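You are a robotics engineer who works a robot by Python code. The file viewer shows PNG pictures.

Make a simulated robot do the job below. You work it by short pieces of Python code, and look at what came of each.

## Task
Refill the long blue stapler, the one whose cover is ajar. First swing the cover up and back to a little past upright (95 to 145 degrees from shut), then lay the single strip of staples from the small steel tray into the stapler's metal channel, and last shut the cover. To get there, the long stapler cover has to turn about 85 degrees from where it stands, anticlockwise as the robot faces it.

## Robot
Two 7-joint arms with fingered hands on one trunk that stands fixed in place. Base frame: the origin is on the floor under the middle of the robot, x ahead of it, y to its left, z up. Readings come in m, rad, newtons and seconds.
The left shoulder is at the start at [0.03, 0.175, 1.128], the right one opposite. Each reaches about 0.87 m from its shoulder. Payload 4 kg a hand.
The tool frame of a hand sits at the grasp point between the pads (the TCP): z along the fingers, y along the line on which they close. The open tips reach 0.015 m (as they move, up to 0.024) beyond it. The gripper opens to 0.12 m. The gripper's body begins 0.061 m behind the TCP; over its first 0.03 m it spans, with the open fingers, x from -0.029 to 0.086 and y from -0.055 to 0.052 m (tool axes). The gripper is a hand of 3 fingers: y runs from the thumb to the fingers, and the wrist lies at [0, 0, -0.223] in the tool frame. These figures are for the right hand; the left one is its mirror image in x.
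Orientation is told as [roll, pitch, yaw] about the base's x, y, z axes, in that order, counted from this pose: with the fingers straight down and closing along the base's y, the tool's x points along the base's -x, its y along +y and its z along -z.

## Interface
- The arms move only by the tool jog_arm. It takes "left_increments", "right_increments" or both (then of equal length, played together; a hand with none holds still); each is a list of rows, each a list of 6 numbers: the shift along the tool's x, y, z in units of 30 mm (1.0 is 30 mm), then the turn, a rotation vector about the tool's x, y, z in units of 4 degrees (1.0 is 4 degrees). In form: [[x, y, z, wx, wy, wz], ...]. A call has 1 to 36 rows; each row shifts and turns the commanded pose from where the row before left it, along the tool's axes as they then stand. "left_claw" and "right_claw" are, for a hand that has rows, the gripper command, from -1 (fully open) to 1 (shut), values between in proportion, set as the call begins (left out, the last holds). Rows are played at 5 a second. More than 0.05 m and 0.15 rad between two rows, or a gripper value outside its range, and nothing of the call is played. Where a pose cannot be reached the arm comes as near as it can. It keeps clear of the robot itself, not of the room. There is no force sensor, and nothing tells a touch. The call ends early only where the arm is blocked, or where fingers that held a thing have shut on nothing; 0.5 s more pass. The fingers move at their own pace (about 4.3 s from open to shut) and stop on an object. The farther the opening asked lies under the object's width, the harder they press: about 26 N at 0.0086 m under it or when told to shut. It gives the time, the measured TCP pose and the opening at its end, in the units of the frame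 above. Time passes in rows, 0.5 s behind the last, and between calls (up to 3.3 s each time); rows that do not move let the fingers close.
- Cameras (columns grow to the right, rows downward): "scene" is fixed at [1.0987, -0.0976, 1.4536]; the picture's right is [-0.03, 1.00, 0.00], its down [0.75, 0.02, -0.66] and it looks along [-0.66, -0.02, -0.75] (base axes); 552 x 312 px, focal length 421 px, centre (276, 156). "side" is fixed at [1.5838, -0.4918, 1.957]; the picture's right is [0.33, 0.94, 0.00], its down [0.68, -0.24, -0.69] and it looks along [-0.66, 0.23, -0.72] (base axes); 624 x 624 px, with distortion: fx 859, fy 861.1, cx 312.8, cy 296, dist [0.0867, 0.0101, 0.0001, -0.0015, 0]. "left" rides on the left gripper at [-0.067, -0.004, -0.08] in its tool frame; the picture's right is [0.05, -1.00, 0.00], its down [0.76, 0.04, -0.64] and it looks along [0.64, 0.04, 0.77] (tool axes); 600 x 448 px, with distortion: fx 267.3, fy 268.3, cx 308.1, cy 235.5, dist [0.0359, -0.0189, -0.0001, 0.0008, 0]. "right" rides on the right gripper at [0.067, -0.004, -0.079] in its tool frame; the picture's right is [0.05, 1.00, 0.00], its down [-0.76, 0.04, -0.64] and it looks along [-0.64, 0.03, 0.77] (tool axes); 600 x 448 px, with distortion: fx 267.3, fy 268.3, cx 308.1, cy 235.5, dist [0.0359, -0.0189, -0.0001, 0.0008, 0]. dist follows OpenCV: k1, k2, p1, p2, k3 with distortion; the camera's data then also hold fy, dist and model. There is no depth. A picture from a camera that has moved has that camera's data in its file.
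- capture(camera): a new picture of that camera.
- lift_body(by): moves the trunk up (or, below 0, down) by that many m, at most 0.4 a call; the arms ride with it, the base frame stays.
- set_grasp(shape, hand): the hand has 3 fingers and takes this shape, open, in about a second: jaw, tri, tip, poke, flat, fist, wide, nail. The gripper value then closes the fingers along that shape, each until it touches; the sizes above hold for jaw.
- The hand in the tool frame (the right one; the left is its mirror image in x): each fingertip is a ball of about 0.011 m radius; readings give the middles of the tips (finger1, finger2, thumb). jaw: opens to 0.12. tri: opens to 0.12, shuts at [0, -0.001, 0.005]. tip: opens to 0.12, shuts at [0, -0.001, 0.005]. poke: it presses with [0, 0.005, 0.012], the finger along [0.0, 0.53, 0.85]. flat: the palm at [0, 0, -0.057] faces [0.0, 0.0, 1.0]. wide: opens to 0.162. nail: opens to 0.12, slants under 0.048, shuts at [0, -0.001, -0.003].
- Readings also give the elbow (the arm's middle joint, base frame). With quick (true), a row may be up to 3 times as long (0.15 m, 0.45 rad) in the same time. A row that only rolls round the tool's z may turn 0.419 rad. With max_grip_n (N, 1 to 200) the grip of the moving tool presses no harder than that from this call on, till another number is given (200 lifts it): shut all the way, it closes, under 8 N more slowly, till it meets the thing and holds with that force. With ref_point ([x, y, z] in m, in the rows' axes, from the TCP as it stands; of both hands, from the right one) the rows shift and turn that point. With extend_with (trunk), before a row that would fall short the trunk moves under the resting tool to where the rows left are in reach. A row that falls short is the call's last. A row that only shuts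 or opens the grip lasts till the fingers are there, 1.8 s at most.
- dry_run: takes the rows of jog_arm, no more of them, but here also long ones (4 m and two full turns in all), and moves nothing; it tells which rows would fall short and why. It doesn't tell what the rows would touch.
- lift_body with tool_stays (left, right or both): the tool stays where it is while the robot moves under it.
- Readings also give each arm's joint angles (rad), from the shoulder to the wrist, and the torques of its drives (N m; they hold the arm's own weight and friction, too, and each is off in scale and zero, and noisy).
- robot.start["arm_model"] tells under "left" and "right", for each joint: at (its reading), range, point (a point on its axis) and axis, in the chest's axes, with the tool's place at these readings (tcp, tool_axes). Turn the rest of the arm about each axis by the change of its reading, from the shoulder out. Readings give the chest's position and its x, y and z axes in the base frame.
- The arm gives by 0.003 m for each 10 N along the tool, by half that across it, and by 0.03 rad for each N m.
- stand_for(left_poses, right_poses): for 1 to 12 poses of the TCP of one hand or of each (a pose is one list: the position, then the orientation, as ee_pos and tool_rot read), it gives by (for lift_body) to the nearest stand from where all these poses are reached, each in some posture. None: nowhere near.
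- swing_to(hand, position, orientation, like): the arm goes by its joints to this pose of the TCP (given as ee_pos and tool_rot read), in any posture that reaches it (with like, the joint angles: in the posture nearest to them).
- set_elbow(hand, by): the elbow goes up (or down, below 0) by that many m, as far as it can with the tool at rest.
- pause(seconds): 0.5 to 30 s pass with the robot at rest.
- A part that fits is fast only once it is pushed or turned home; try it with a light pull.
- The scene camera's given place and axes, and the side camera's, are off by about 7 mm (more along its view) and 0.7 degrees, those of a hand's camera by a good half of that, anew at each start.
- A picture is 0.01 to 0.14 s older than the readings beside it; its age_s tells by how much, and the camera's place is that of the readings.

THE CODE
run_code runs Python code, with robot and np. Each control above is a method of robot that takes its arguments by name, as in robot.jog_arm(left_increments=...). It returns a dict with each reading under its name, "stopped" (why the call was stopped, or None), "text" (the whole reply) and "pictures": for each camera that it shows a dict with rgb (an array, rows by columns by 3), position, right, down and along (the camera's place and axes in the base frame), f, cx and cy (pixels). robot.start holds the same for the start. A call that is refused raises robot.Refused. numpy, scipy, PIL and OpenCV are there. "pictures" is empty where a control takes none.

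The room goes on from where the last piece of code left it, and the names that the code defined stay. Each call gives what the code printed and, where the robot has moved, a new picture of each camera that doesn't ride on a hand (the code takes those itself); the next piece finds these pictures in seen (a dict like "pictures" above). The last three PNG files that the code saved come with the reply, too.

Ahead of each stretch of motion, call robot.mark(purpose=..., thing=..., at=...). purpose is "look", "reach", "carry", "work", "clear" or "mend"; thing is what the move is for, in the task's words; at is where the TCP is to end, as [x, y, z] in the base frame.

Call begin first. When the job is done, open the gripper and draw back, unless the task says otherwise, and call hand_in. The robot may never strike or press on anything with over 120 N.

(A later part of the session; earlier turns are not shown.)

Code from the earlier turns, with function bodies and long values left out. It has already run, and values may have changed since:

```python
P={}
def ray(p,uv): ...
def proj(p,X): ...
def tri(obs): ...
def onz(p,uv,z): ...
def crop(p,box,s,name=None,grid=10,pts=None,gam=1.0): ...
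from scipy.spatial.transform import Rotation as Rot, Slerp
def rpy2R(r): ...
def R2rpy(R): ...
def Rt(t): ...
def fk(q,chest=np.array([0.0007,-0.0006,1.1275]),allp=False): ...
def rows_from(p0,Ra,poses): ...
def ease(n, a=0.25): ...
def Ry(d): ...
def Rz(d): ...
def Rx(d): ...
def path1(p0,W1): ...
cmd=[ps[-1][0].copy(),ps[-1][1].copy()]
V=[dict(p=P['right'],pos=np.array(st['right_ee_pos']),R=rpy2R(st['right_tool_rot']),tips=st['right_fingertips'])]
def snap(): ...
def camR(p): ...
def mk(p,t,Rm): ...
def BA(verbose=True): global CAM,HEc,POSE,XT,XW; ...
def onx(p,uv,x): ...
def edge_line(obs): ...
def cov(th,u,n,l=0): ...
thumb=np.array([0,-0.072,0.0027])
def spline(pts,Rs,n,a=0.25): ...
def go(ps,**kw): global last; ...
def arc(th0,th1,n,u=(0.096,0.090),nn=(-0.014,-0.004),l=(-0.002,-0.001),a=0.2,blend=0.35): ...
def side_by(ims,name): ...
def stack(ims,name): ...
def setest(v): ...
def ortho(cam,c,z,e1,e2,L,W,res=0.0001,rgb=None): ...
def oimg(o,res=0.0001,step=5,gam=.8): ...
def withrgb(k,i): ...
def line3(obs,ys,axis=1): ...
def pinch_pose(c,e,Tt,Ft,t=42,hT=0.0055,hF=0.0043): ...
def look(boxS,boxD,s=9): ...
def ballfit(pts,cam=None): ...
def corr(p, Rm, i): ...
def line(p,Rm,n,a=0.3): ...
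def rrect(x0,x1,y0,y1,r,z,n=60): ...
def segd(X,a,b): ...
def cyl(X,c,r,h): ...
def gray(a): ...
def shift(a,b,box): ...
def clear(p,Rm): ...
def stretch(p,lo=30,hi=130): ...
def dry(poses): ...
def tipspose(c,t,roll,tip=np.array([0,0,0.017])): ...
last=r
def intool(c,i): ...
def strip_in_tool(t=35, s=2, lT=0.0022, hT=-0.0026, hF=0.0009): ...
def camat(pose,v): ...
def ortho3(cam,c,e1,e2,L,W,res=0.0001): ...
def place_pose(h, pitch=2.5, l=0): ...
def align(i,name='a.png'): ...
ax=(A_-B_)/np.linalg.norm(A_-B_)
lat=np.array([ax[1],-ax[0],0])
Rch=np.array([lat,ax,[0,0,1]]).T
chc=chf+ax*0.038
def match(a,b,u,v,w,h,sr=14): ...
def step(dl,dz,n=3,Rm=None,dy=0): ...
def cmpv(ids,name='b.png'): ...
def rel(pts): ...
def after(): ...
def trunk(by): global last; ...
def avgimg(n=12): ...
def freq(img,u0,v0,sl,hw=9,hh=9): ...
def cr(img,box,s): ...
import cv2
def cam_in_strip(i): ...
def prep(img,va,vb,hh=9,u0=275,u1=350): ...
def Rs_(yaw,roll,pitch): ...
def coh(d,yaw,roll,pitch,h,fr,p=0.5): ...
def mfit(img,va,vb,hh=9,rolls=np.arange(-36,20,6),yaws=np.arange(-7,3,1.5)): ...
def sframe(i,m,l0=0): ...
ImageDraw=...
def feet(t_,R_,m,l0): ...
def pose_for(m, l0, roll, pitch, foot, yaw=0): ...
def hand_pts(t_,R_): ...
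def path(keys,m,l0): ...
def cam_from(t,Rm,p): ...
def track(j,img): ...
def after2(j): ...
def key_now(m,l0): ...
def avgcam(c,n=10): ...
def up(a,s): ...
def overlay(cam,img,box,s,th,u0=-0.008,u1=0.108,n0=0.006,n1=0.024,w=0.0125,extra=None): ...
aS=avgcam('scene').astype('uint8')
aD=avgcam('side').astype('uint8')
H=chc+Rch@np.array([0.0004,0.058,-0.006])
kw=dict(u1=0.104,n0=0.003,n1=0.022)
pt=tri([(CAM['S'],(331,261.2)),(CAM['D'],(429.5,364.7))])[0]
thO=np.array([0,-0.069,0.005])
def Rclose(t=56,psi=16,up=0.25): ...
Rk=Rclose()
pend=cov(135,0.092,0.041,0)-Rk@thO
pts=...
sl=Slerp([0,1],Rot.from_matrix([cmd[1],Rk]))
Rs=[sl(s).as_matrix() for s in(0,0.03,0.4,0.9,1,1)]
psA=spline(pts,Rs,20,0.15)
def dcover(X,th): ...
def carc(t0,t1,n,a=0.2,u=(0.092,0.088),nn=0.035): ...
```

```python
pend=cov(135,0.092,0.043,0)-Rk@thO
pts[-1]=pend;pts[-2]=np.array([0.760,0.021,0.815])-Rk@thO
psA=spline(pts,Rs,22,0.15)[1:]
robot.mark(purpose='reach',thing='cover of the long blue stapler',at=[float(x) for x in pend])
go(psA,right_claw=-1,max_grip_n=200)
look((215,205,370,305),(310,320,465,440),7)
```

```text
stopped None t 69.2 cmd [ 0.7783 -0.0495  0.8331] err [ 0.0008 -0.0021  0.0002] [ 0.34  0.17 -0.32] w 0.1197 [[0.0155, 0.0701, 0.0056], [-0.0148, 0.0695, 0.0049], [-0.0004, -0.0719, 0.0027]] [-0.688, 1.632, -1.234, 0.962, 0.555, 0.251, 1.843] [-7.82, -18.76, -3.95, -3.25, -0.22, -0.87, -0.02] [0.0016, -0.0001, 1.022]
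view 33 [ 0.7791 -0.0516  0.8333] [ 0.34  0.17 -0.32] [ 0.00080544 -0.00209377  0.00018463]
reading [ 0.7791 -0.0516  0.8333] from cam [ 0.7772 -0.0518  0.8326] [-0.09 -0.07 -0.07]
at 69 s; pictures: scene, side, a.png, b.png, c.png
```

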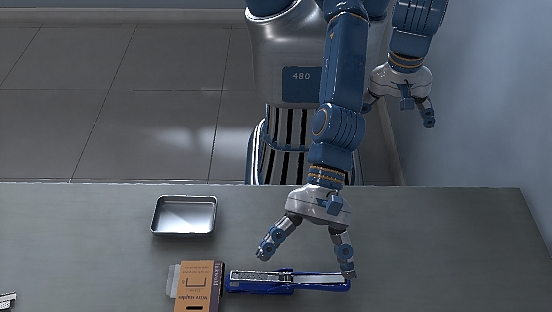

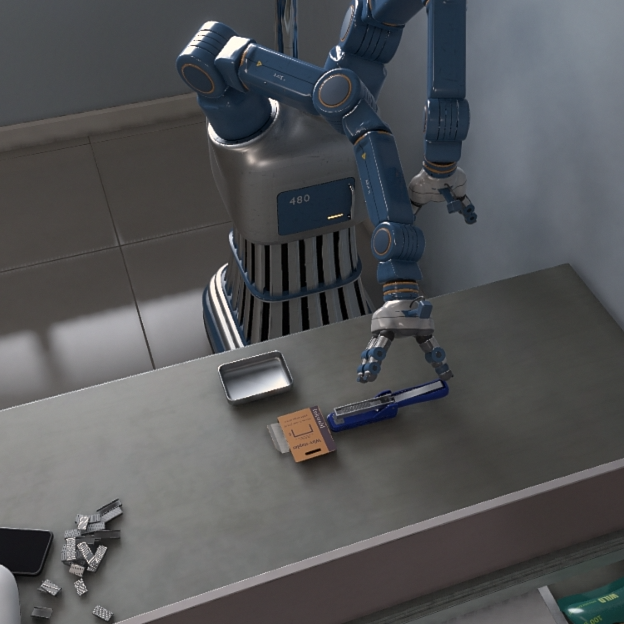

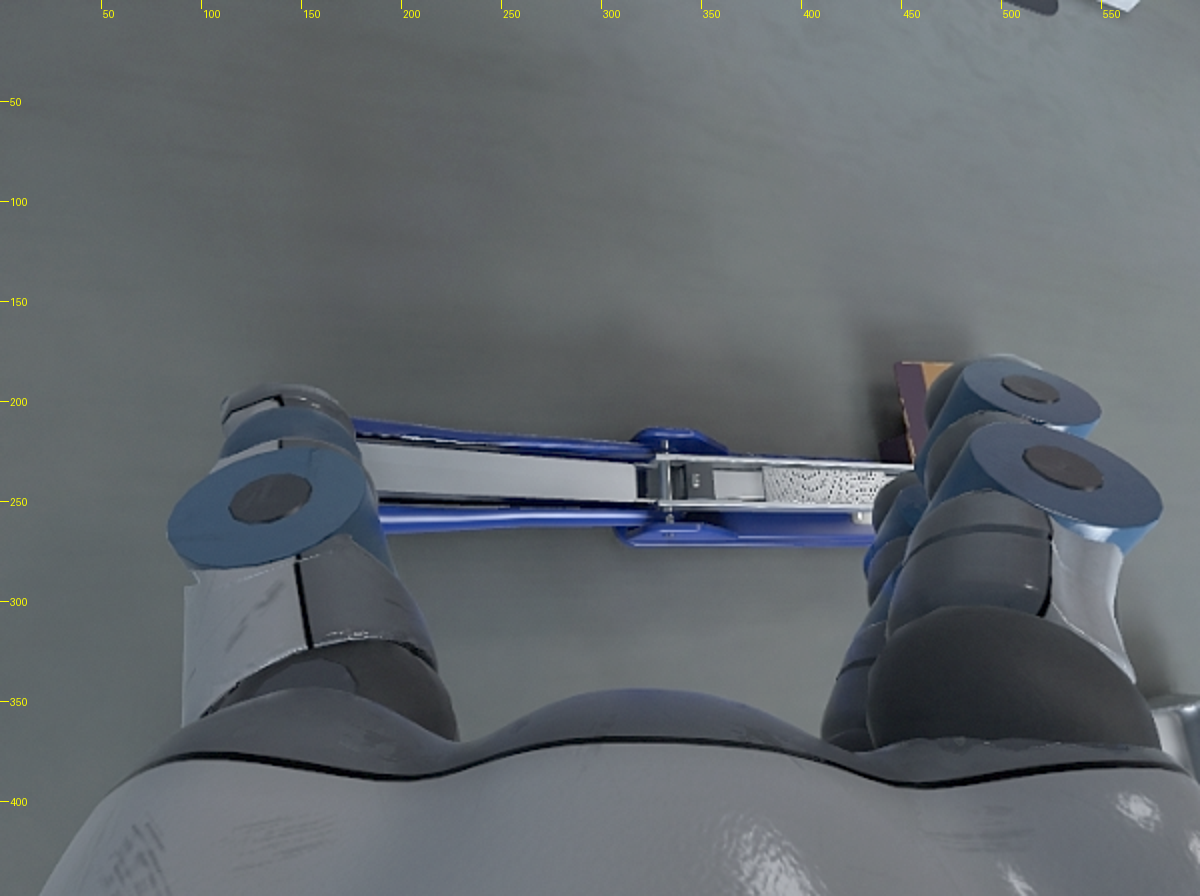

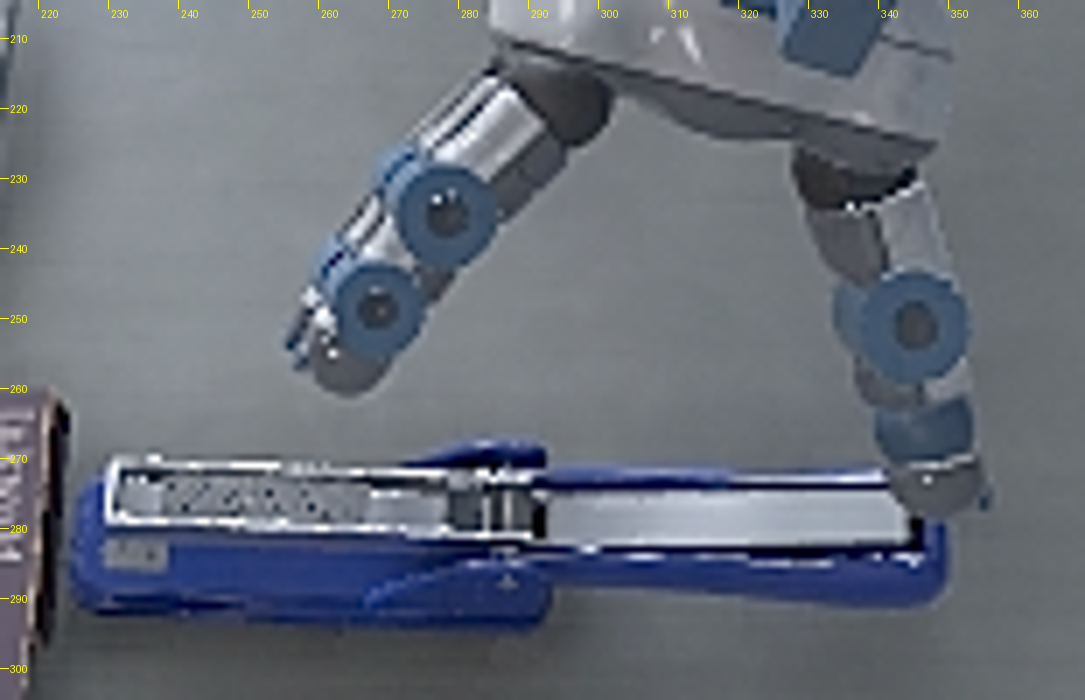

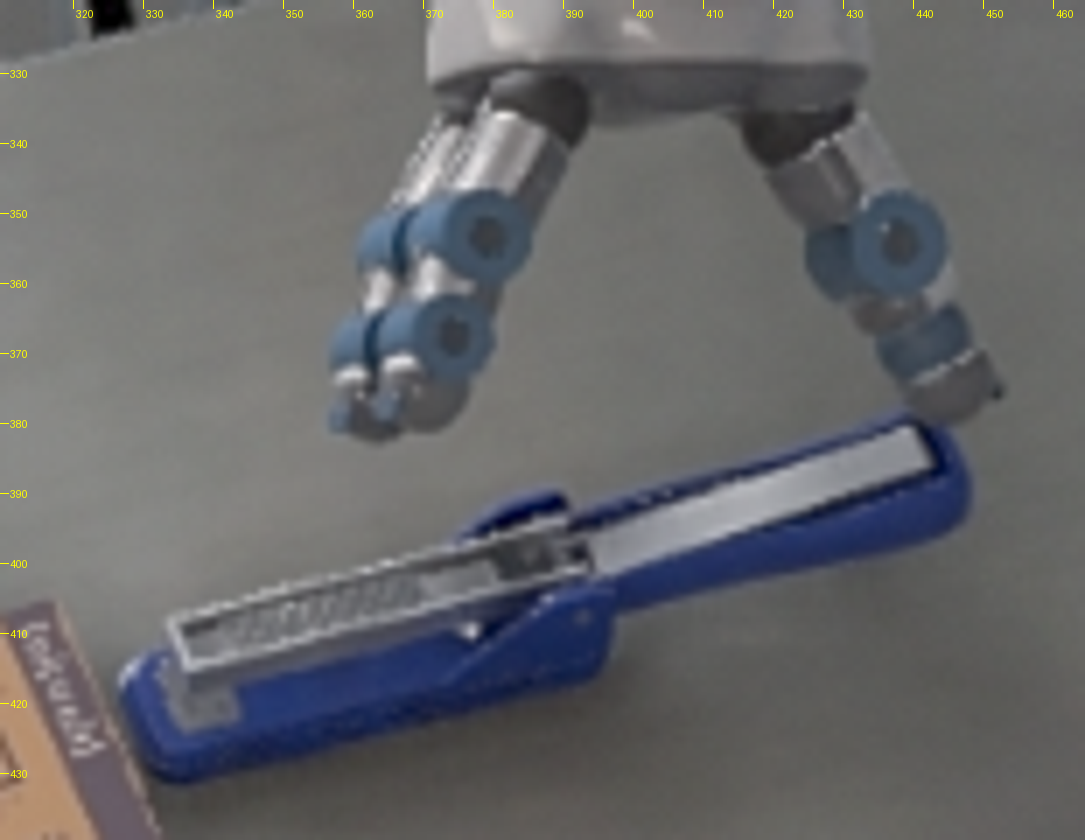

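```python
aS=avgcam('scene').astype('uint8');aD=avgcam('side').astype('uint8');V[33]['avg']=avgimg(8).round().astype('uint8')
kw=dict(u1=0.104,n0=0.003,n1=0.023,w=0.014)
side_by([overlay(CAM['S'],aS,(275,250,360,305),9,173,**kw),overlay(CAM['D'],aD,(375,355,460,420),9,173,**kw)],'a.png')
side_by([crop(dict(CAM['S'],rgb=aS),(320,258,360,298),18,gam=.7,grid=5),crop(dict(CAM['D'],rgb=aD),(420,364,460,404),18,gam=.7,grid=5)],'b.png')
cam33=dict(cam_from(*V[33]['est'],V[33]['p']),rgb=V[33]['avg'])
overlay(cam33,V[33]['avg'],(100,170,480,300),4,173,**kw).save('c.png')
print('thumb',Rch.T@(V[33]['pos']+V[33]['R']@thumb-chc)*1e3)
```

```text
thumb [-4.96131676e-02  1.54822044e+02  2.97446328e+01]
at 69 s; pictures: a.png, b.png, c.png
```

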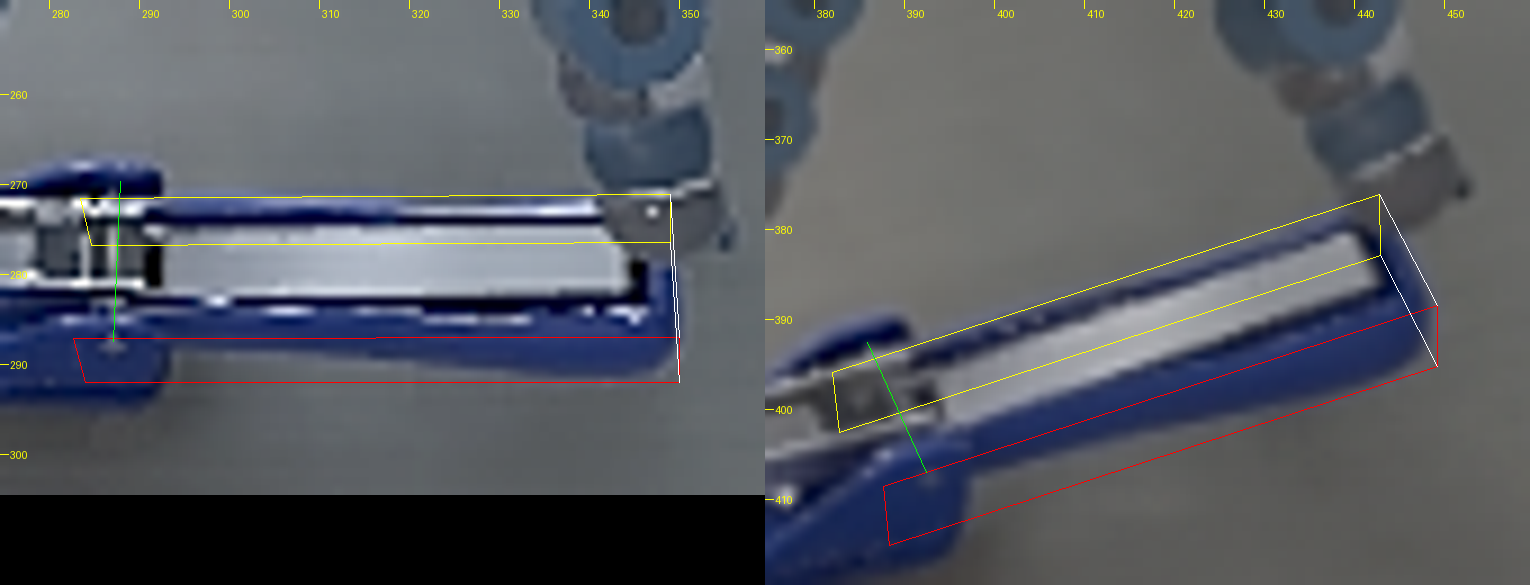

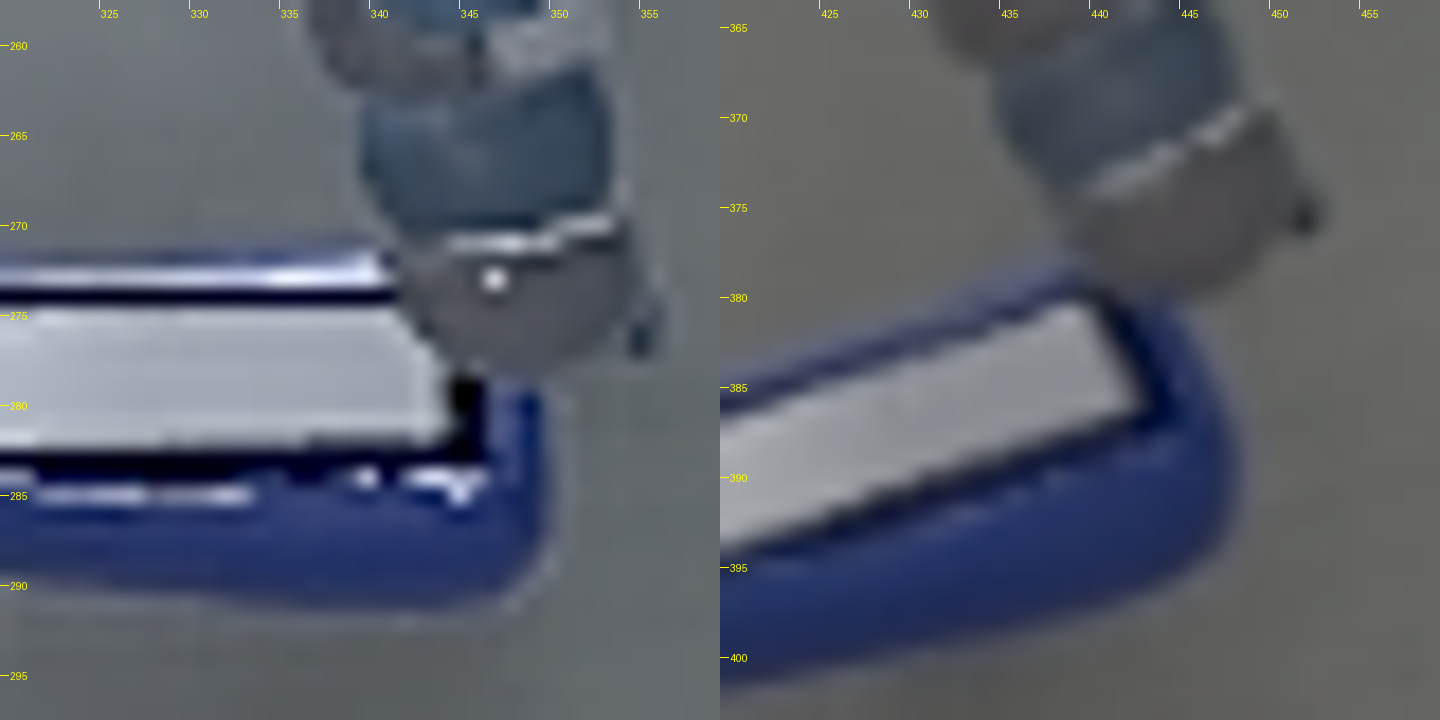

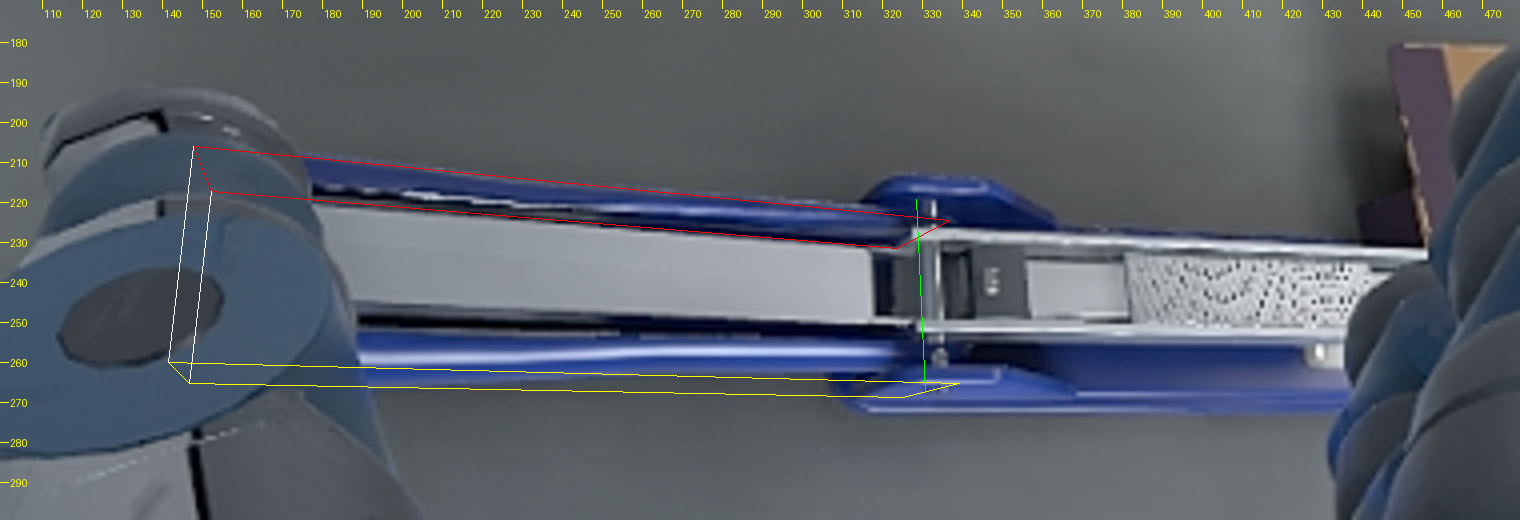

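```python
print(robot.start['left_ee_pos'],robot.start['left_tool_rot'],robot.start['chest position'],last['left_ee_pos'],last['left_tool_rot'],last['chest position'],last['right_elbow'])
print([ (j['range']) for j in robot.start['arm_model']['left']['joints']] if 'joints' in robot.start['arm_model']['left'] else robot.start['arm_model']['left'])
print('table corner',onz(CAM['S'],(519,188),0.749),onz(CAM['D'],(570,264),0.749),'wall foot',onz(CAM['S'],(402,183),0.0),onz(CAM['S'],(385,110),0.0))
cmdL=[np.array(last['left_ee_pos']),rpy2R([0,0,0])]
cmdL[0]=(cmdL[0]+np.array(robot.start['left_ee_pos'])+np.array(last['chest position'])-np.array(robot.start['chest position']))/2
def RL(t=62,psi=15,up=0.17):
    t,psi=np.radians([t,psi]);z=np.array([np.sin(t)*np.cos(psi),-np.sin(t)*np.sin(psi),-np.cos(t)])
    y0=-np.cross(z,[0,0,1.]);y0/=np.linalg.norm(y0);x0=np.cross(y0,z);a=np.arcsin(up/x0[2])
    y=y0*np.cos(a)+x0*np.sin(a);return np.array([np.cross(y,z),y,z]).T
Rl=RL();print(cmdL,Rl.round(2))
def ch(l,a,z):return np.r_[(chc+lat*l*1e-3+ax*a*1e-3)[:2],z]
pL=ch(0,184,0.769)-Rl@thumb
def spl(pts,Rs,n,a=0.25):return spline(pts,Rs,n,a)
sl=Slerp([0,1],Rot.from_matrix([cmdL[1],Rl]))
psL=[(cmdL[0],cmdL[1])]*2+spline([cmdL[0],np.array([0.64,0.14,0.875]),np.array([0.775,0.135,0.82]),pL],[sl(s).as_matrix() for s in(0,.42,.9,1)],22,0.3)
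pR=np.array([0.68,-0.34,0.92])
psR=spline([cmd[0],cmd[0]+[-0.02,-0.03,0.04],pR],[cmd[1]]*3,18,0.3);psR+=[psR[-1]]*6
rowsL=rows_from(cmdL[0],cmdL[1],psL);rowsR=rows_from(cmd[0],cmd[1],psR)
print(pL,np.abs(rowsL).max(0))
print(robot.dry_run(left_increments=rowsL,right_increments=rowsR)['text'][:600])
arcL=[(cov(t,0.09,0.035)-Rl@thumb,Rl) for t in np.linspace(150,-2,12)]
print(robot.dry_run(left_increments=rows_from(cmdL[0],cmdL[1],psL+arcL),right_increments=rows_from(cmd[0],cmd[1],psR+[psR[-1]]*12))['text'][:600])
```

```text
[0.5064, 0.1152, 1.004] [-0.001, 0.0, 0.002] [0.0007, -0.0006, 1.1275] [0.5052, 0.1169, 0.8979] [-0.001, 0.0, 0.002] [0.0016, -0.0001, 1.022] [0.3129, 0.0105, 1.0536]
{'at': [-0.30089, 0.64263, -0.16005, 1.6434, -0.3091, 0.94492, 1.93243], 'range': [[-2.25147, 2.25147], [-1.46608, 2.05949], [-2.56563, 2.56563], [0.03491, 2.56563], [-2.86234, 2.86234], [-2.00713, 2.00713], [-3.00197, 3.00197]], 'point': [[0.0296, 0.1202, -0.1501], [0.0295, 0.175, 0.0002], [0.0866, 0.1858, 0.0814], [0.2488, 0.2008, 0.2518], [0.346, 0.1757, 0.2221], [0.5045, 0.1158, 0.0999], [0.5045, 0.1158, 0.0299]], 'axis': [[-0.0004, 0.3429, 0.9394], [0.2964, 0.8972, -0.3274], [-0.5721, -0.1077, -0.8131], [0.1707, 0.954, -0.2464], [-0.7586, 0.2869, 0.585], [0.354, 0.9353, 0.0003], [-0.001, 0.0, 1.0]], 'slides': [False, False, False, False, False, False, False], 'tcp': [0.5047, 0.1158, -0.1227], 'tool_axes': [[-1.0, 0.0001, -0.001], [0.0001, 1.0, 0.0], [0.001, 0.0, -1.0]]}
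table corner [0.56686467 0.40285995 0.749     ] [0.57101134 0.40532803 0.749     ] wall foot [-0.02221018  0.43211738  0.        ] [-0.48782056  0.43130046  0.        ]
[array([0.50625, 0.1163 , 0.8982 ]), array([[-1.,  0.,  0.],
       [ 0.,  1.,  0.],
       [ 0.,  0., -1.]])] [[-0.4   0.34  0.85]
 [ 0.31  0.92 -0.23]
 [-0.87  0.17 -0.47]]
[0.81236309 0.11350675 0.78250757] [0.65307373 0.20390996 0.70680701 0.03864593 1.13532793 0.42691329]
every row is in reach
left fingertips at the last pose, as now bent (base frame): [[0.846, 0.173, 0.807], [0.834, 0.182, 0.781], [0.789, 0.046, 0.77]]
right fingertips at the last pose, as now bent (base frame): [[0.684, -0.407, 0.947], [0.666, -0.411, 0.923], [0.688, -0.272, 0.9]]
every row is in reach
left fingertips at the last pose, as now bent (base frame): [[0.837, -0.044, 0.848], [0.825, -0.035, 0.822], [0.781, -0.171, 0.811]]
right fingertips at the last pose, as now bent (base frame): [[0.684, -0.407, 0.947], [0.666, -0.411, 0.923], [0.688, -0.272, 0.9]]
at 69 s; pictures: scene, side
```

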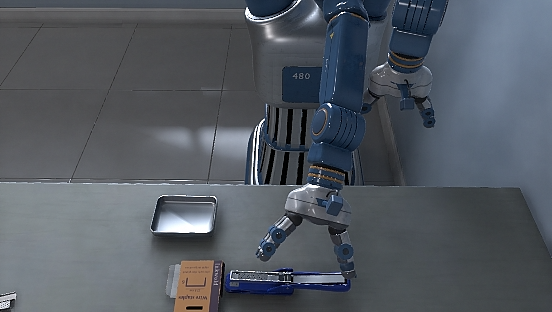

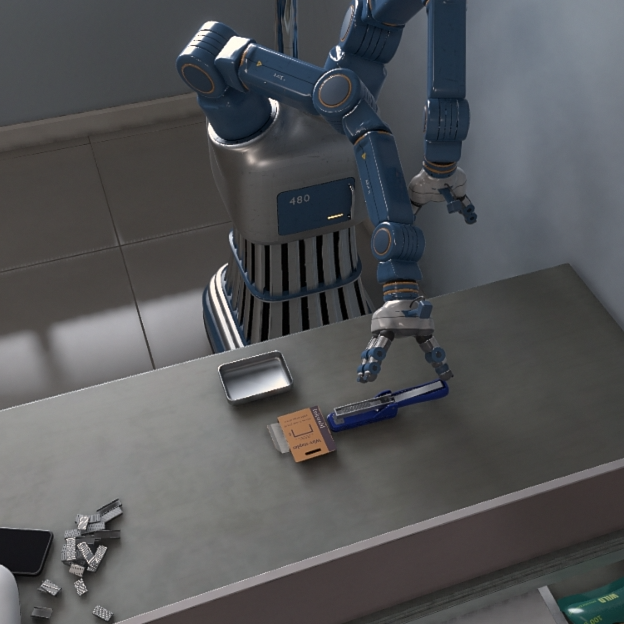

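```python
def goL(ps,psR=None,**kw):
    global last
    if psR is not None:kw['right_increments']=rows_from(cmd[0],cmd[1],psR)
    r=robot.jog_arm(left_increments=rows_from(cmdL[0],cmdL[1],ps),**kw);last=r
    cmdL[0]=np.array(ps[-1][0]);cmdL[1]=np.array(ps[-1][1])
    if psR is not None:cmd[0]=np.array(psR[-1][0]);cmd[1]=np.array(psR[-1][1])
    print('stopped',r['stopped'],'t',r['time_s'],'cmd',cmdL[0].round(4),'err',(np.array(r['left_ee_pos'])-cmdL[0]).round(4),np.degrees(Rot.from_matrix(rpy2R(r['left_tool_rot'])@cmdL[1].T).as_rotvec()).round(2),r['left_fingertips'],r['left_joint angles'],r['left_joint torques'],r['left_elbow'],r['chest position'],'right',r['right_ee_pos'])
    return r
G=[]
def lookL(th=None,bS=(215,225,400,312),bD=(310,335,495,440),s=7):
    g=dict(S=avgcam('scene',8).astype('uint8'),D=avgcam('side',8).astype('uint8'),L=robot.capture(camera='left')['pictures']['left'],r=last);G.append(g)
    g['L']=dict(g['L'],rgb=avgcam('left',4).astype('uint8'))
    kw=dict(u1=0.104,n0=0.003,n1=0.023,w=0.014)
    if th is None:
        crop(g['L'],(0,0,600,448),2,'a.png',gam=.7,grid=50);crop(dict(CAM['S'],rgb=g['S']),bS,s,'b.png',gam=.7);crop(dict(CAM['D'],rgb=g['D']),bD,s,'c.png',gam=.7)
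    else:
        overlay(g['L'],g['L']['rgb'],(0,0,600,448),2,th,**kw).save('a.png');overlay(CAM['S'],g['S'],bS,s,th,**kw).save('b.png');overlay(CAM['D'],g['D'],bD,s,th,**kw).save('c.png')
robot.mark(purpose='mend',thing='cover of the long blue stapler',at=[float(x) for x in pL])
goL(psL,psR)
lookL()
```

```text
stopped None t 74.4 cmd [0.8124 0.1135 0.7825] err [-0.0011 -0.0004  0.0007] [ 0.06  0.1  -0.1 ] [[-0.0144, 0.0712, 0.0057], [0.0154, 0.0712, 0.0047], [-0.0003, -0.0717, 0.0029]] [0.065, 1.347, 0.007, 0.916, -0.641, -0.173, 1.539] [-7.03, -22.3, 0.23, -5.93, 0.02, -0.81, -0.28] [0.363, 0.2088, 1.0513] [0.0016, -0.0001, 1.0225] right [0.6795, -0.3407, 0.9201]
at 74 s; pictures: scene, side, a.png, b.png, c.png
```

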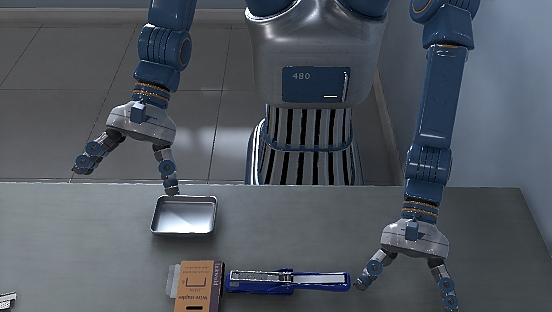

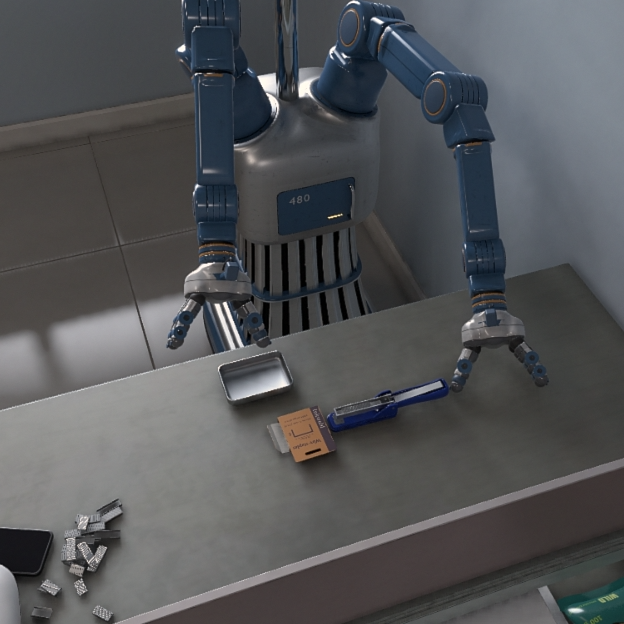

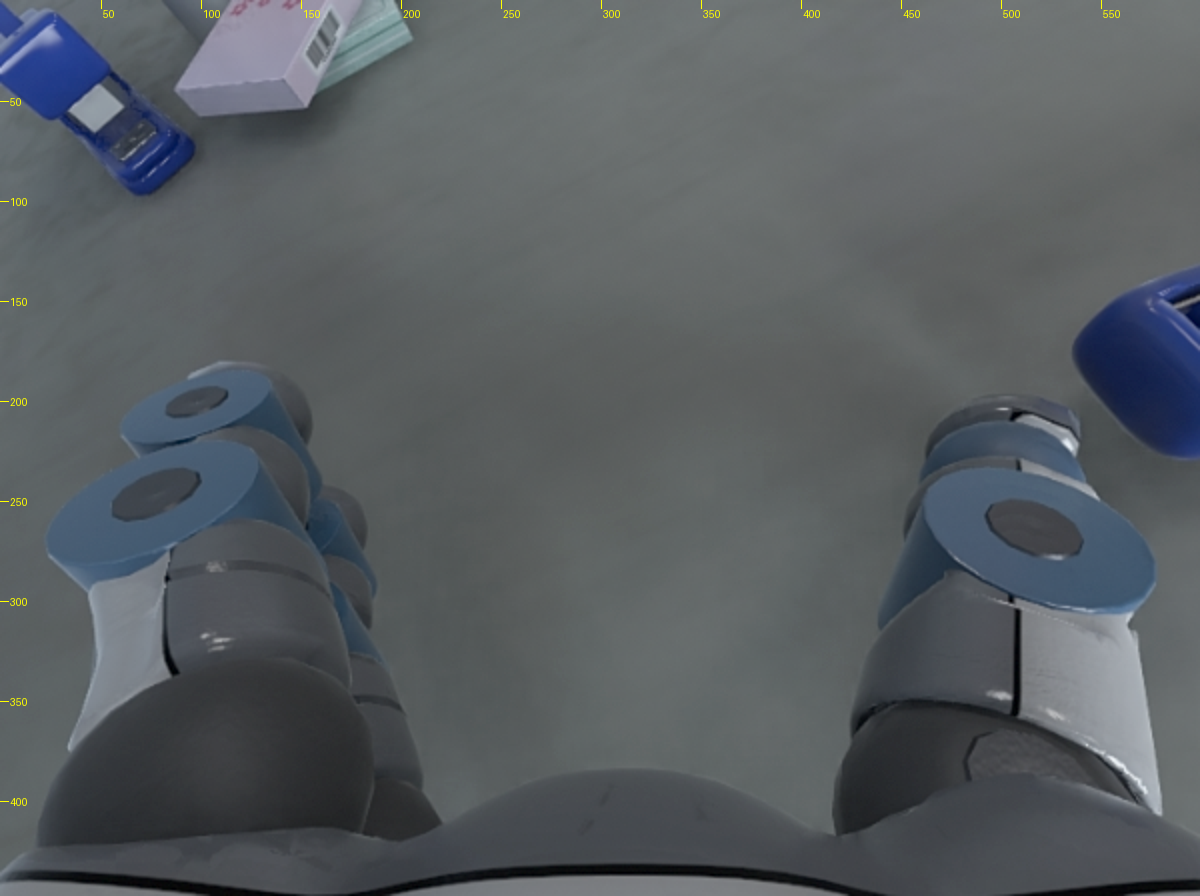

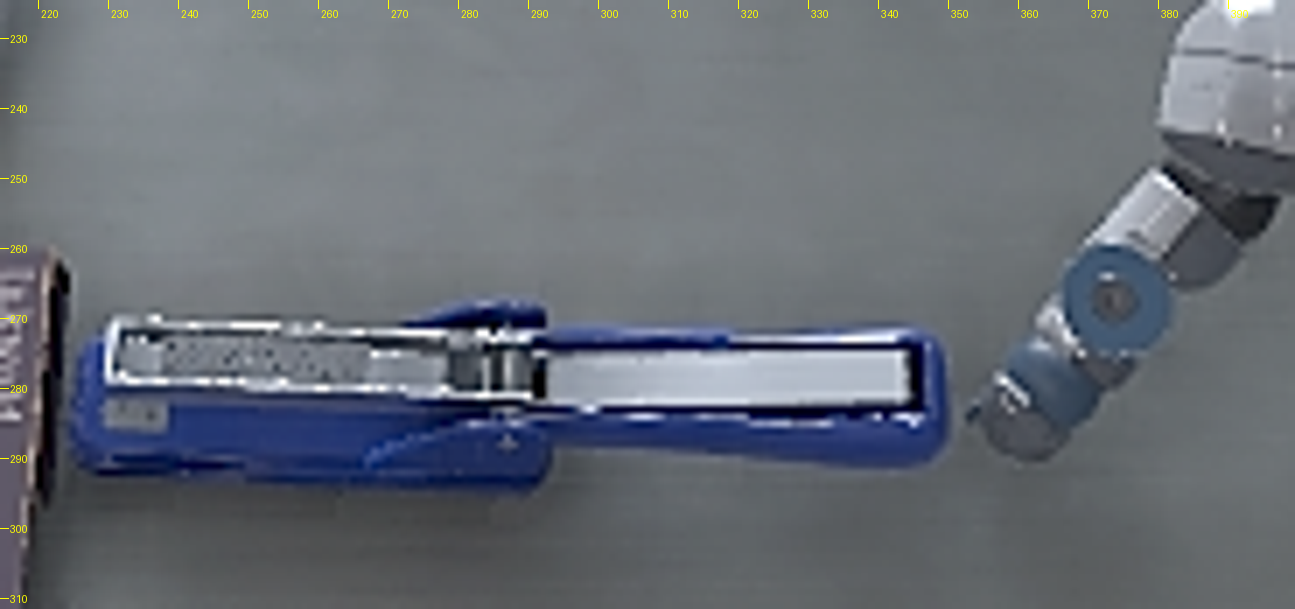

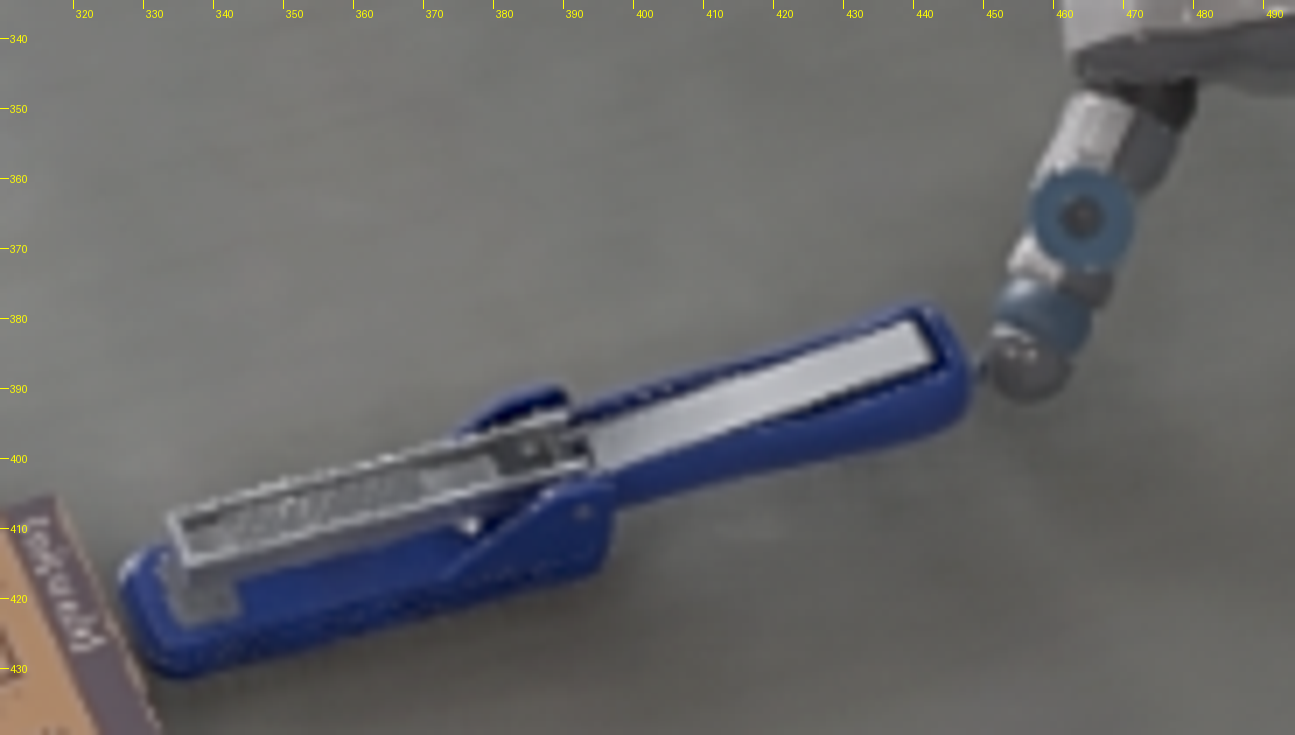

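```python
g=G[-1]
def chz(X):
    d=Rch.T@(X-chc)*1e3;return np.r_[d[:2],X[2]*1e3].round(1)
print('ball',chz(tri([(CAM['S'],(361,284)),(CAM['D'],(456.2,386))])[0]),'nail',chz(tri([(CAM['S'],(352.5,283.8)),(CAM['D'],(448.7,387.8))])[0]))
print('cmd ball',chz(cmdL[0]+Rl@thumb),proj(CAM['S'],cmdL[0]+Rl@thumb),proj(CAM['D'],cmdL[0]+Rl@thumb))
print('plate end',chz(tri([(CAM['S'],(344,278)),(CAM['D'],(441,383))])[0]))
def rbox(th,u1,n0,n1,w,r):
    out=[]
    dirs=np.random.default_rng(0).normal(size=(1500,3));dirs/=np.linalg.norm(dirs,axis=1)[:,None]
    for u in(0.085,u1-r):
        for l in(-w+r,w-r):out.append(cov(th,u,n1-r,l)+dirs*r)
    for u in(0.085,u1-r):
        for l in(-w+r,w-r):
            for a in np.arange(0,6.28,.2):out.append(cov(th,u+(r-.003)*np.cos(a),n0+.003,l+(r-.003)*np.sin(a))+dirs[:100]*.003)
    return np.concatenate(out)
def sil(cam,img,box,s,Xs):
    im=crop(dict(cam,rgb=img),box,s,gam=.6,grid=10);dr=ImageDraw.Draw(im)
    for X in Xs:
        uv=proj(cam,X).astype(np.float32);hl=cv2.convexHull(uv)[:,0];hl=np.r_[hl,hl[:1]]
        dr.line([((u+.5-box[0])*s,(v+.5-box[1])*s) for u,v in hl],fill='yellow')
    return im
dirs=np.random.default_rng(0).normal(size=(1500,3));dirs/=np.linalg.norm(dirs,axis=1)[:,None]
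Xs=[rbox(173,0.104,0.002,0.023,0.0145,0.007),cmdL[0]+Rl@thumb+dirs*0.0115]
side_by([sil(CAM['S'],g['S'],(330,262,376,298),16,Xs),sil(CAM['D'],g['D'],(426,368,472,404),16,Xs)],'a.png')
sil(g['L'],g['L']['rgb'],(450,120,600,260),6,Xs).save('b.png')
```

```text
ball [ -1.2 183.8 767.4] nail [1.000e-01 1.690e+02 7.694e+02]
cmd ball [  0. 184. 769.] [[361.31099458 284.31730724]] [[456.62717836 385.9280651 ]]
plate end [-5.000e-01  1.526e+02  7.884e+02]
at 74 s; pictures: a.png, b.png
```

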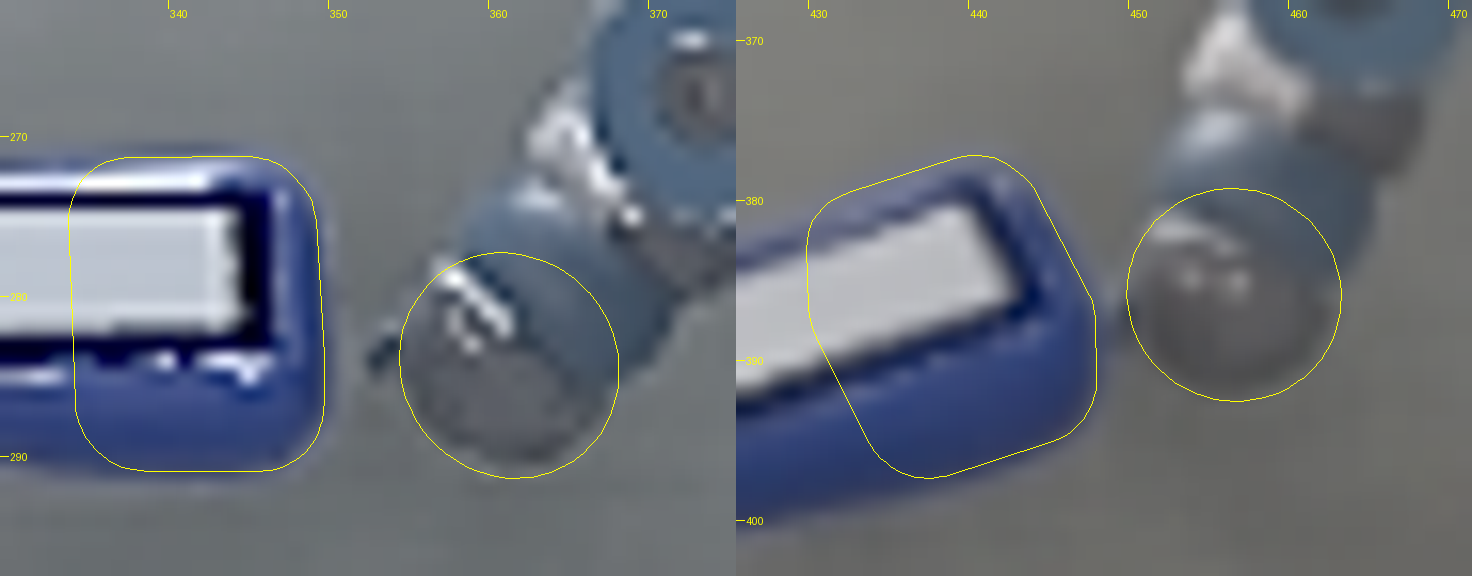

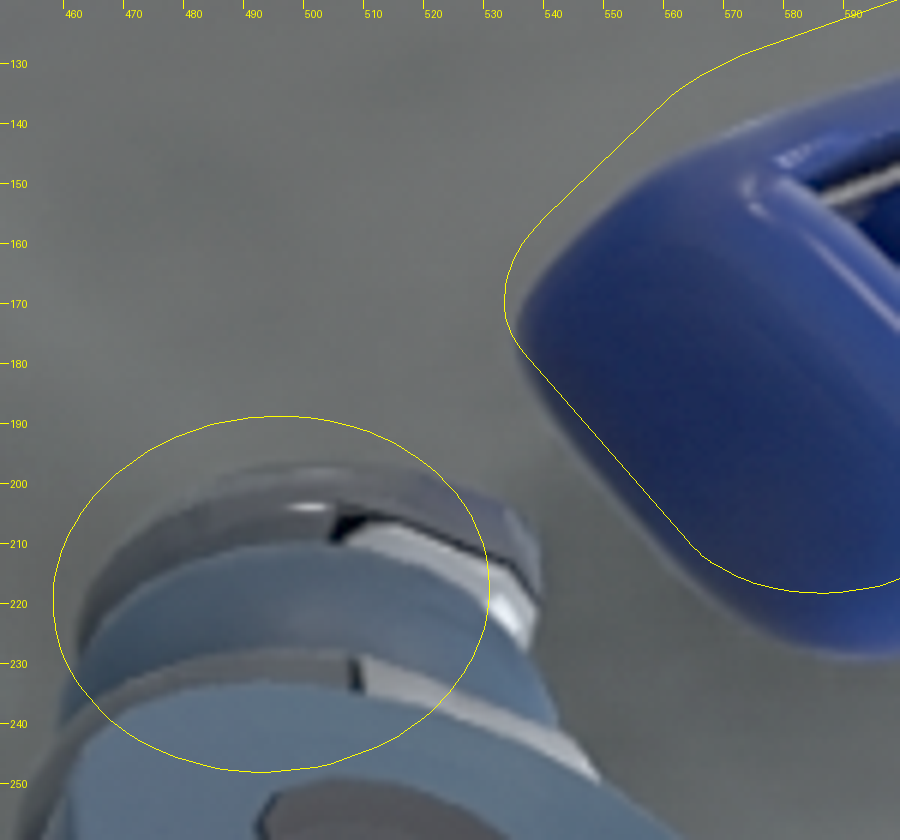

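```python
from scipy.interpolate import PchipInterpolator as PI
TH=[-5,0,20,60,90,110,135,150,160,173]
fu=PI(TH,[.084,.084,.083,.085,.089,.093,.1005,.106,.1088,.1107]);fn=PI(TH,[.034,.034,.034,.038,.038,.037,.035,.032,.0305,.0296])
def aL(th):return (cov(th,float(fu(th)),float(fn(th)),0.0003)-Rl@thumb,Rl)
pre=[(ch(0.3,182,0.7655)-Rl@thumb,Rl),(ch(0.6,178,0.7628)-Rl@thumb,Rl),(ch(0.7,174,0.7623)-Rl@thumb,Rl),aL(173)]
ps=pre+[aL(173-128*s) for s in ease(28,0.25)]
print([chz(p+Rl@thumb).tolist() for p,_ in ps[:12]])
print(robot.dry_run(left_increments=rows_from(cmdL[0],cmdL[1],ps))['text'][:100])
robot.mark(purpose='work',thing='cover of the long blue stapler',at=[float(x) for x in ps[-1][0]])
goL(ps)
lookL(None,(205,205,360,305),(305,325,460,440),8)
```

```text
[[0.3, 182.0, 765.5], [0.6, 178.0, 762.8], [0.7, 174.0, 762.3], [0.7, 171.5, 762.5], [0.7, 171.6, 763.4], [0.7, 171.8, 765.9], [0.7, 172.0, 770.1], [0.7, 171.9, 775.9], [0.7, 171.2, 783.1], [0.7, 169.7, 791.7], [0.7, 166.8, 801.1], [0.7, 162.8, 810.3]]
every row is in reach
left fingertips at the last pose, as now bent (base frame): [[0.84, 0.013, 0.9
stopped None t 80.9 cmd [ 0.8065 -0.0458  0.8773] err [-0.0016 -0.0009  0.0018] [0.06 0.1  0.02] [[-0.0144, 0.0712, 0.0057], [0.0154, 0.0712, 0.0047], [-0.0003, -0.0717, 0.0029]] [-0.405, 1.34, -0.4, 0.871, -0.195, -0.026, 1.63] [-6.73, -22.39, -2.52, -6.58, -0.07, -0.79, -0.35] [0.3408, 0.0789, 1.1045] [0.0016, -0.0001, 1.0225] right [0.6795, -0.3407, 0.9201]
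at 81 s; pictures: scene, side, a.png, b.png, c.png
```

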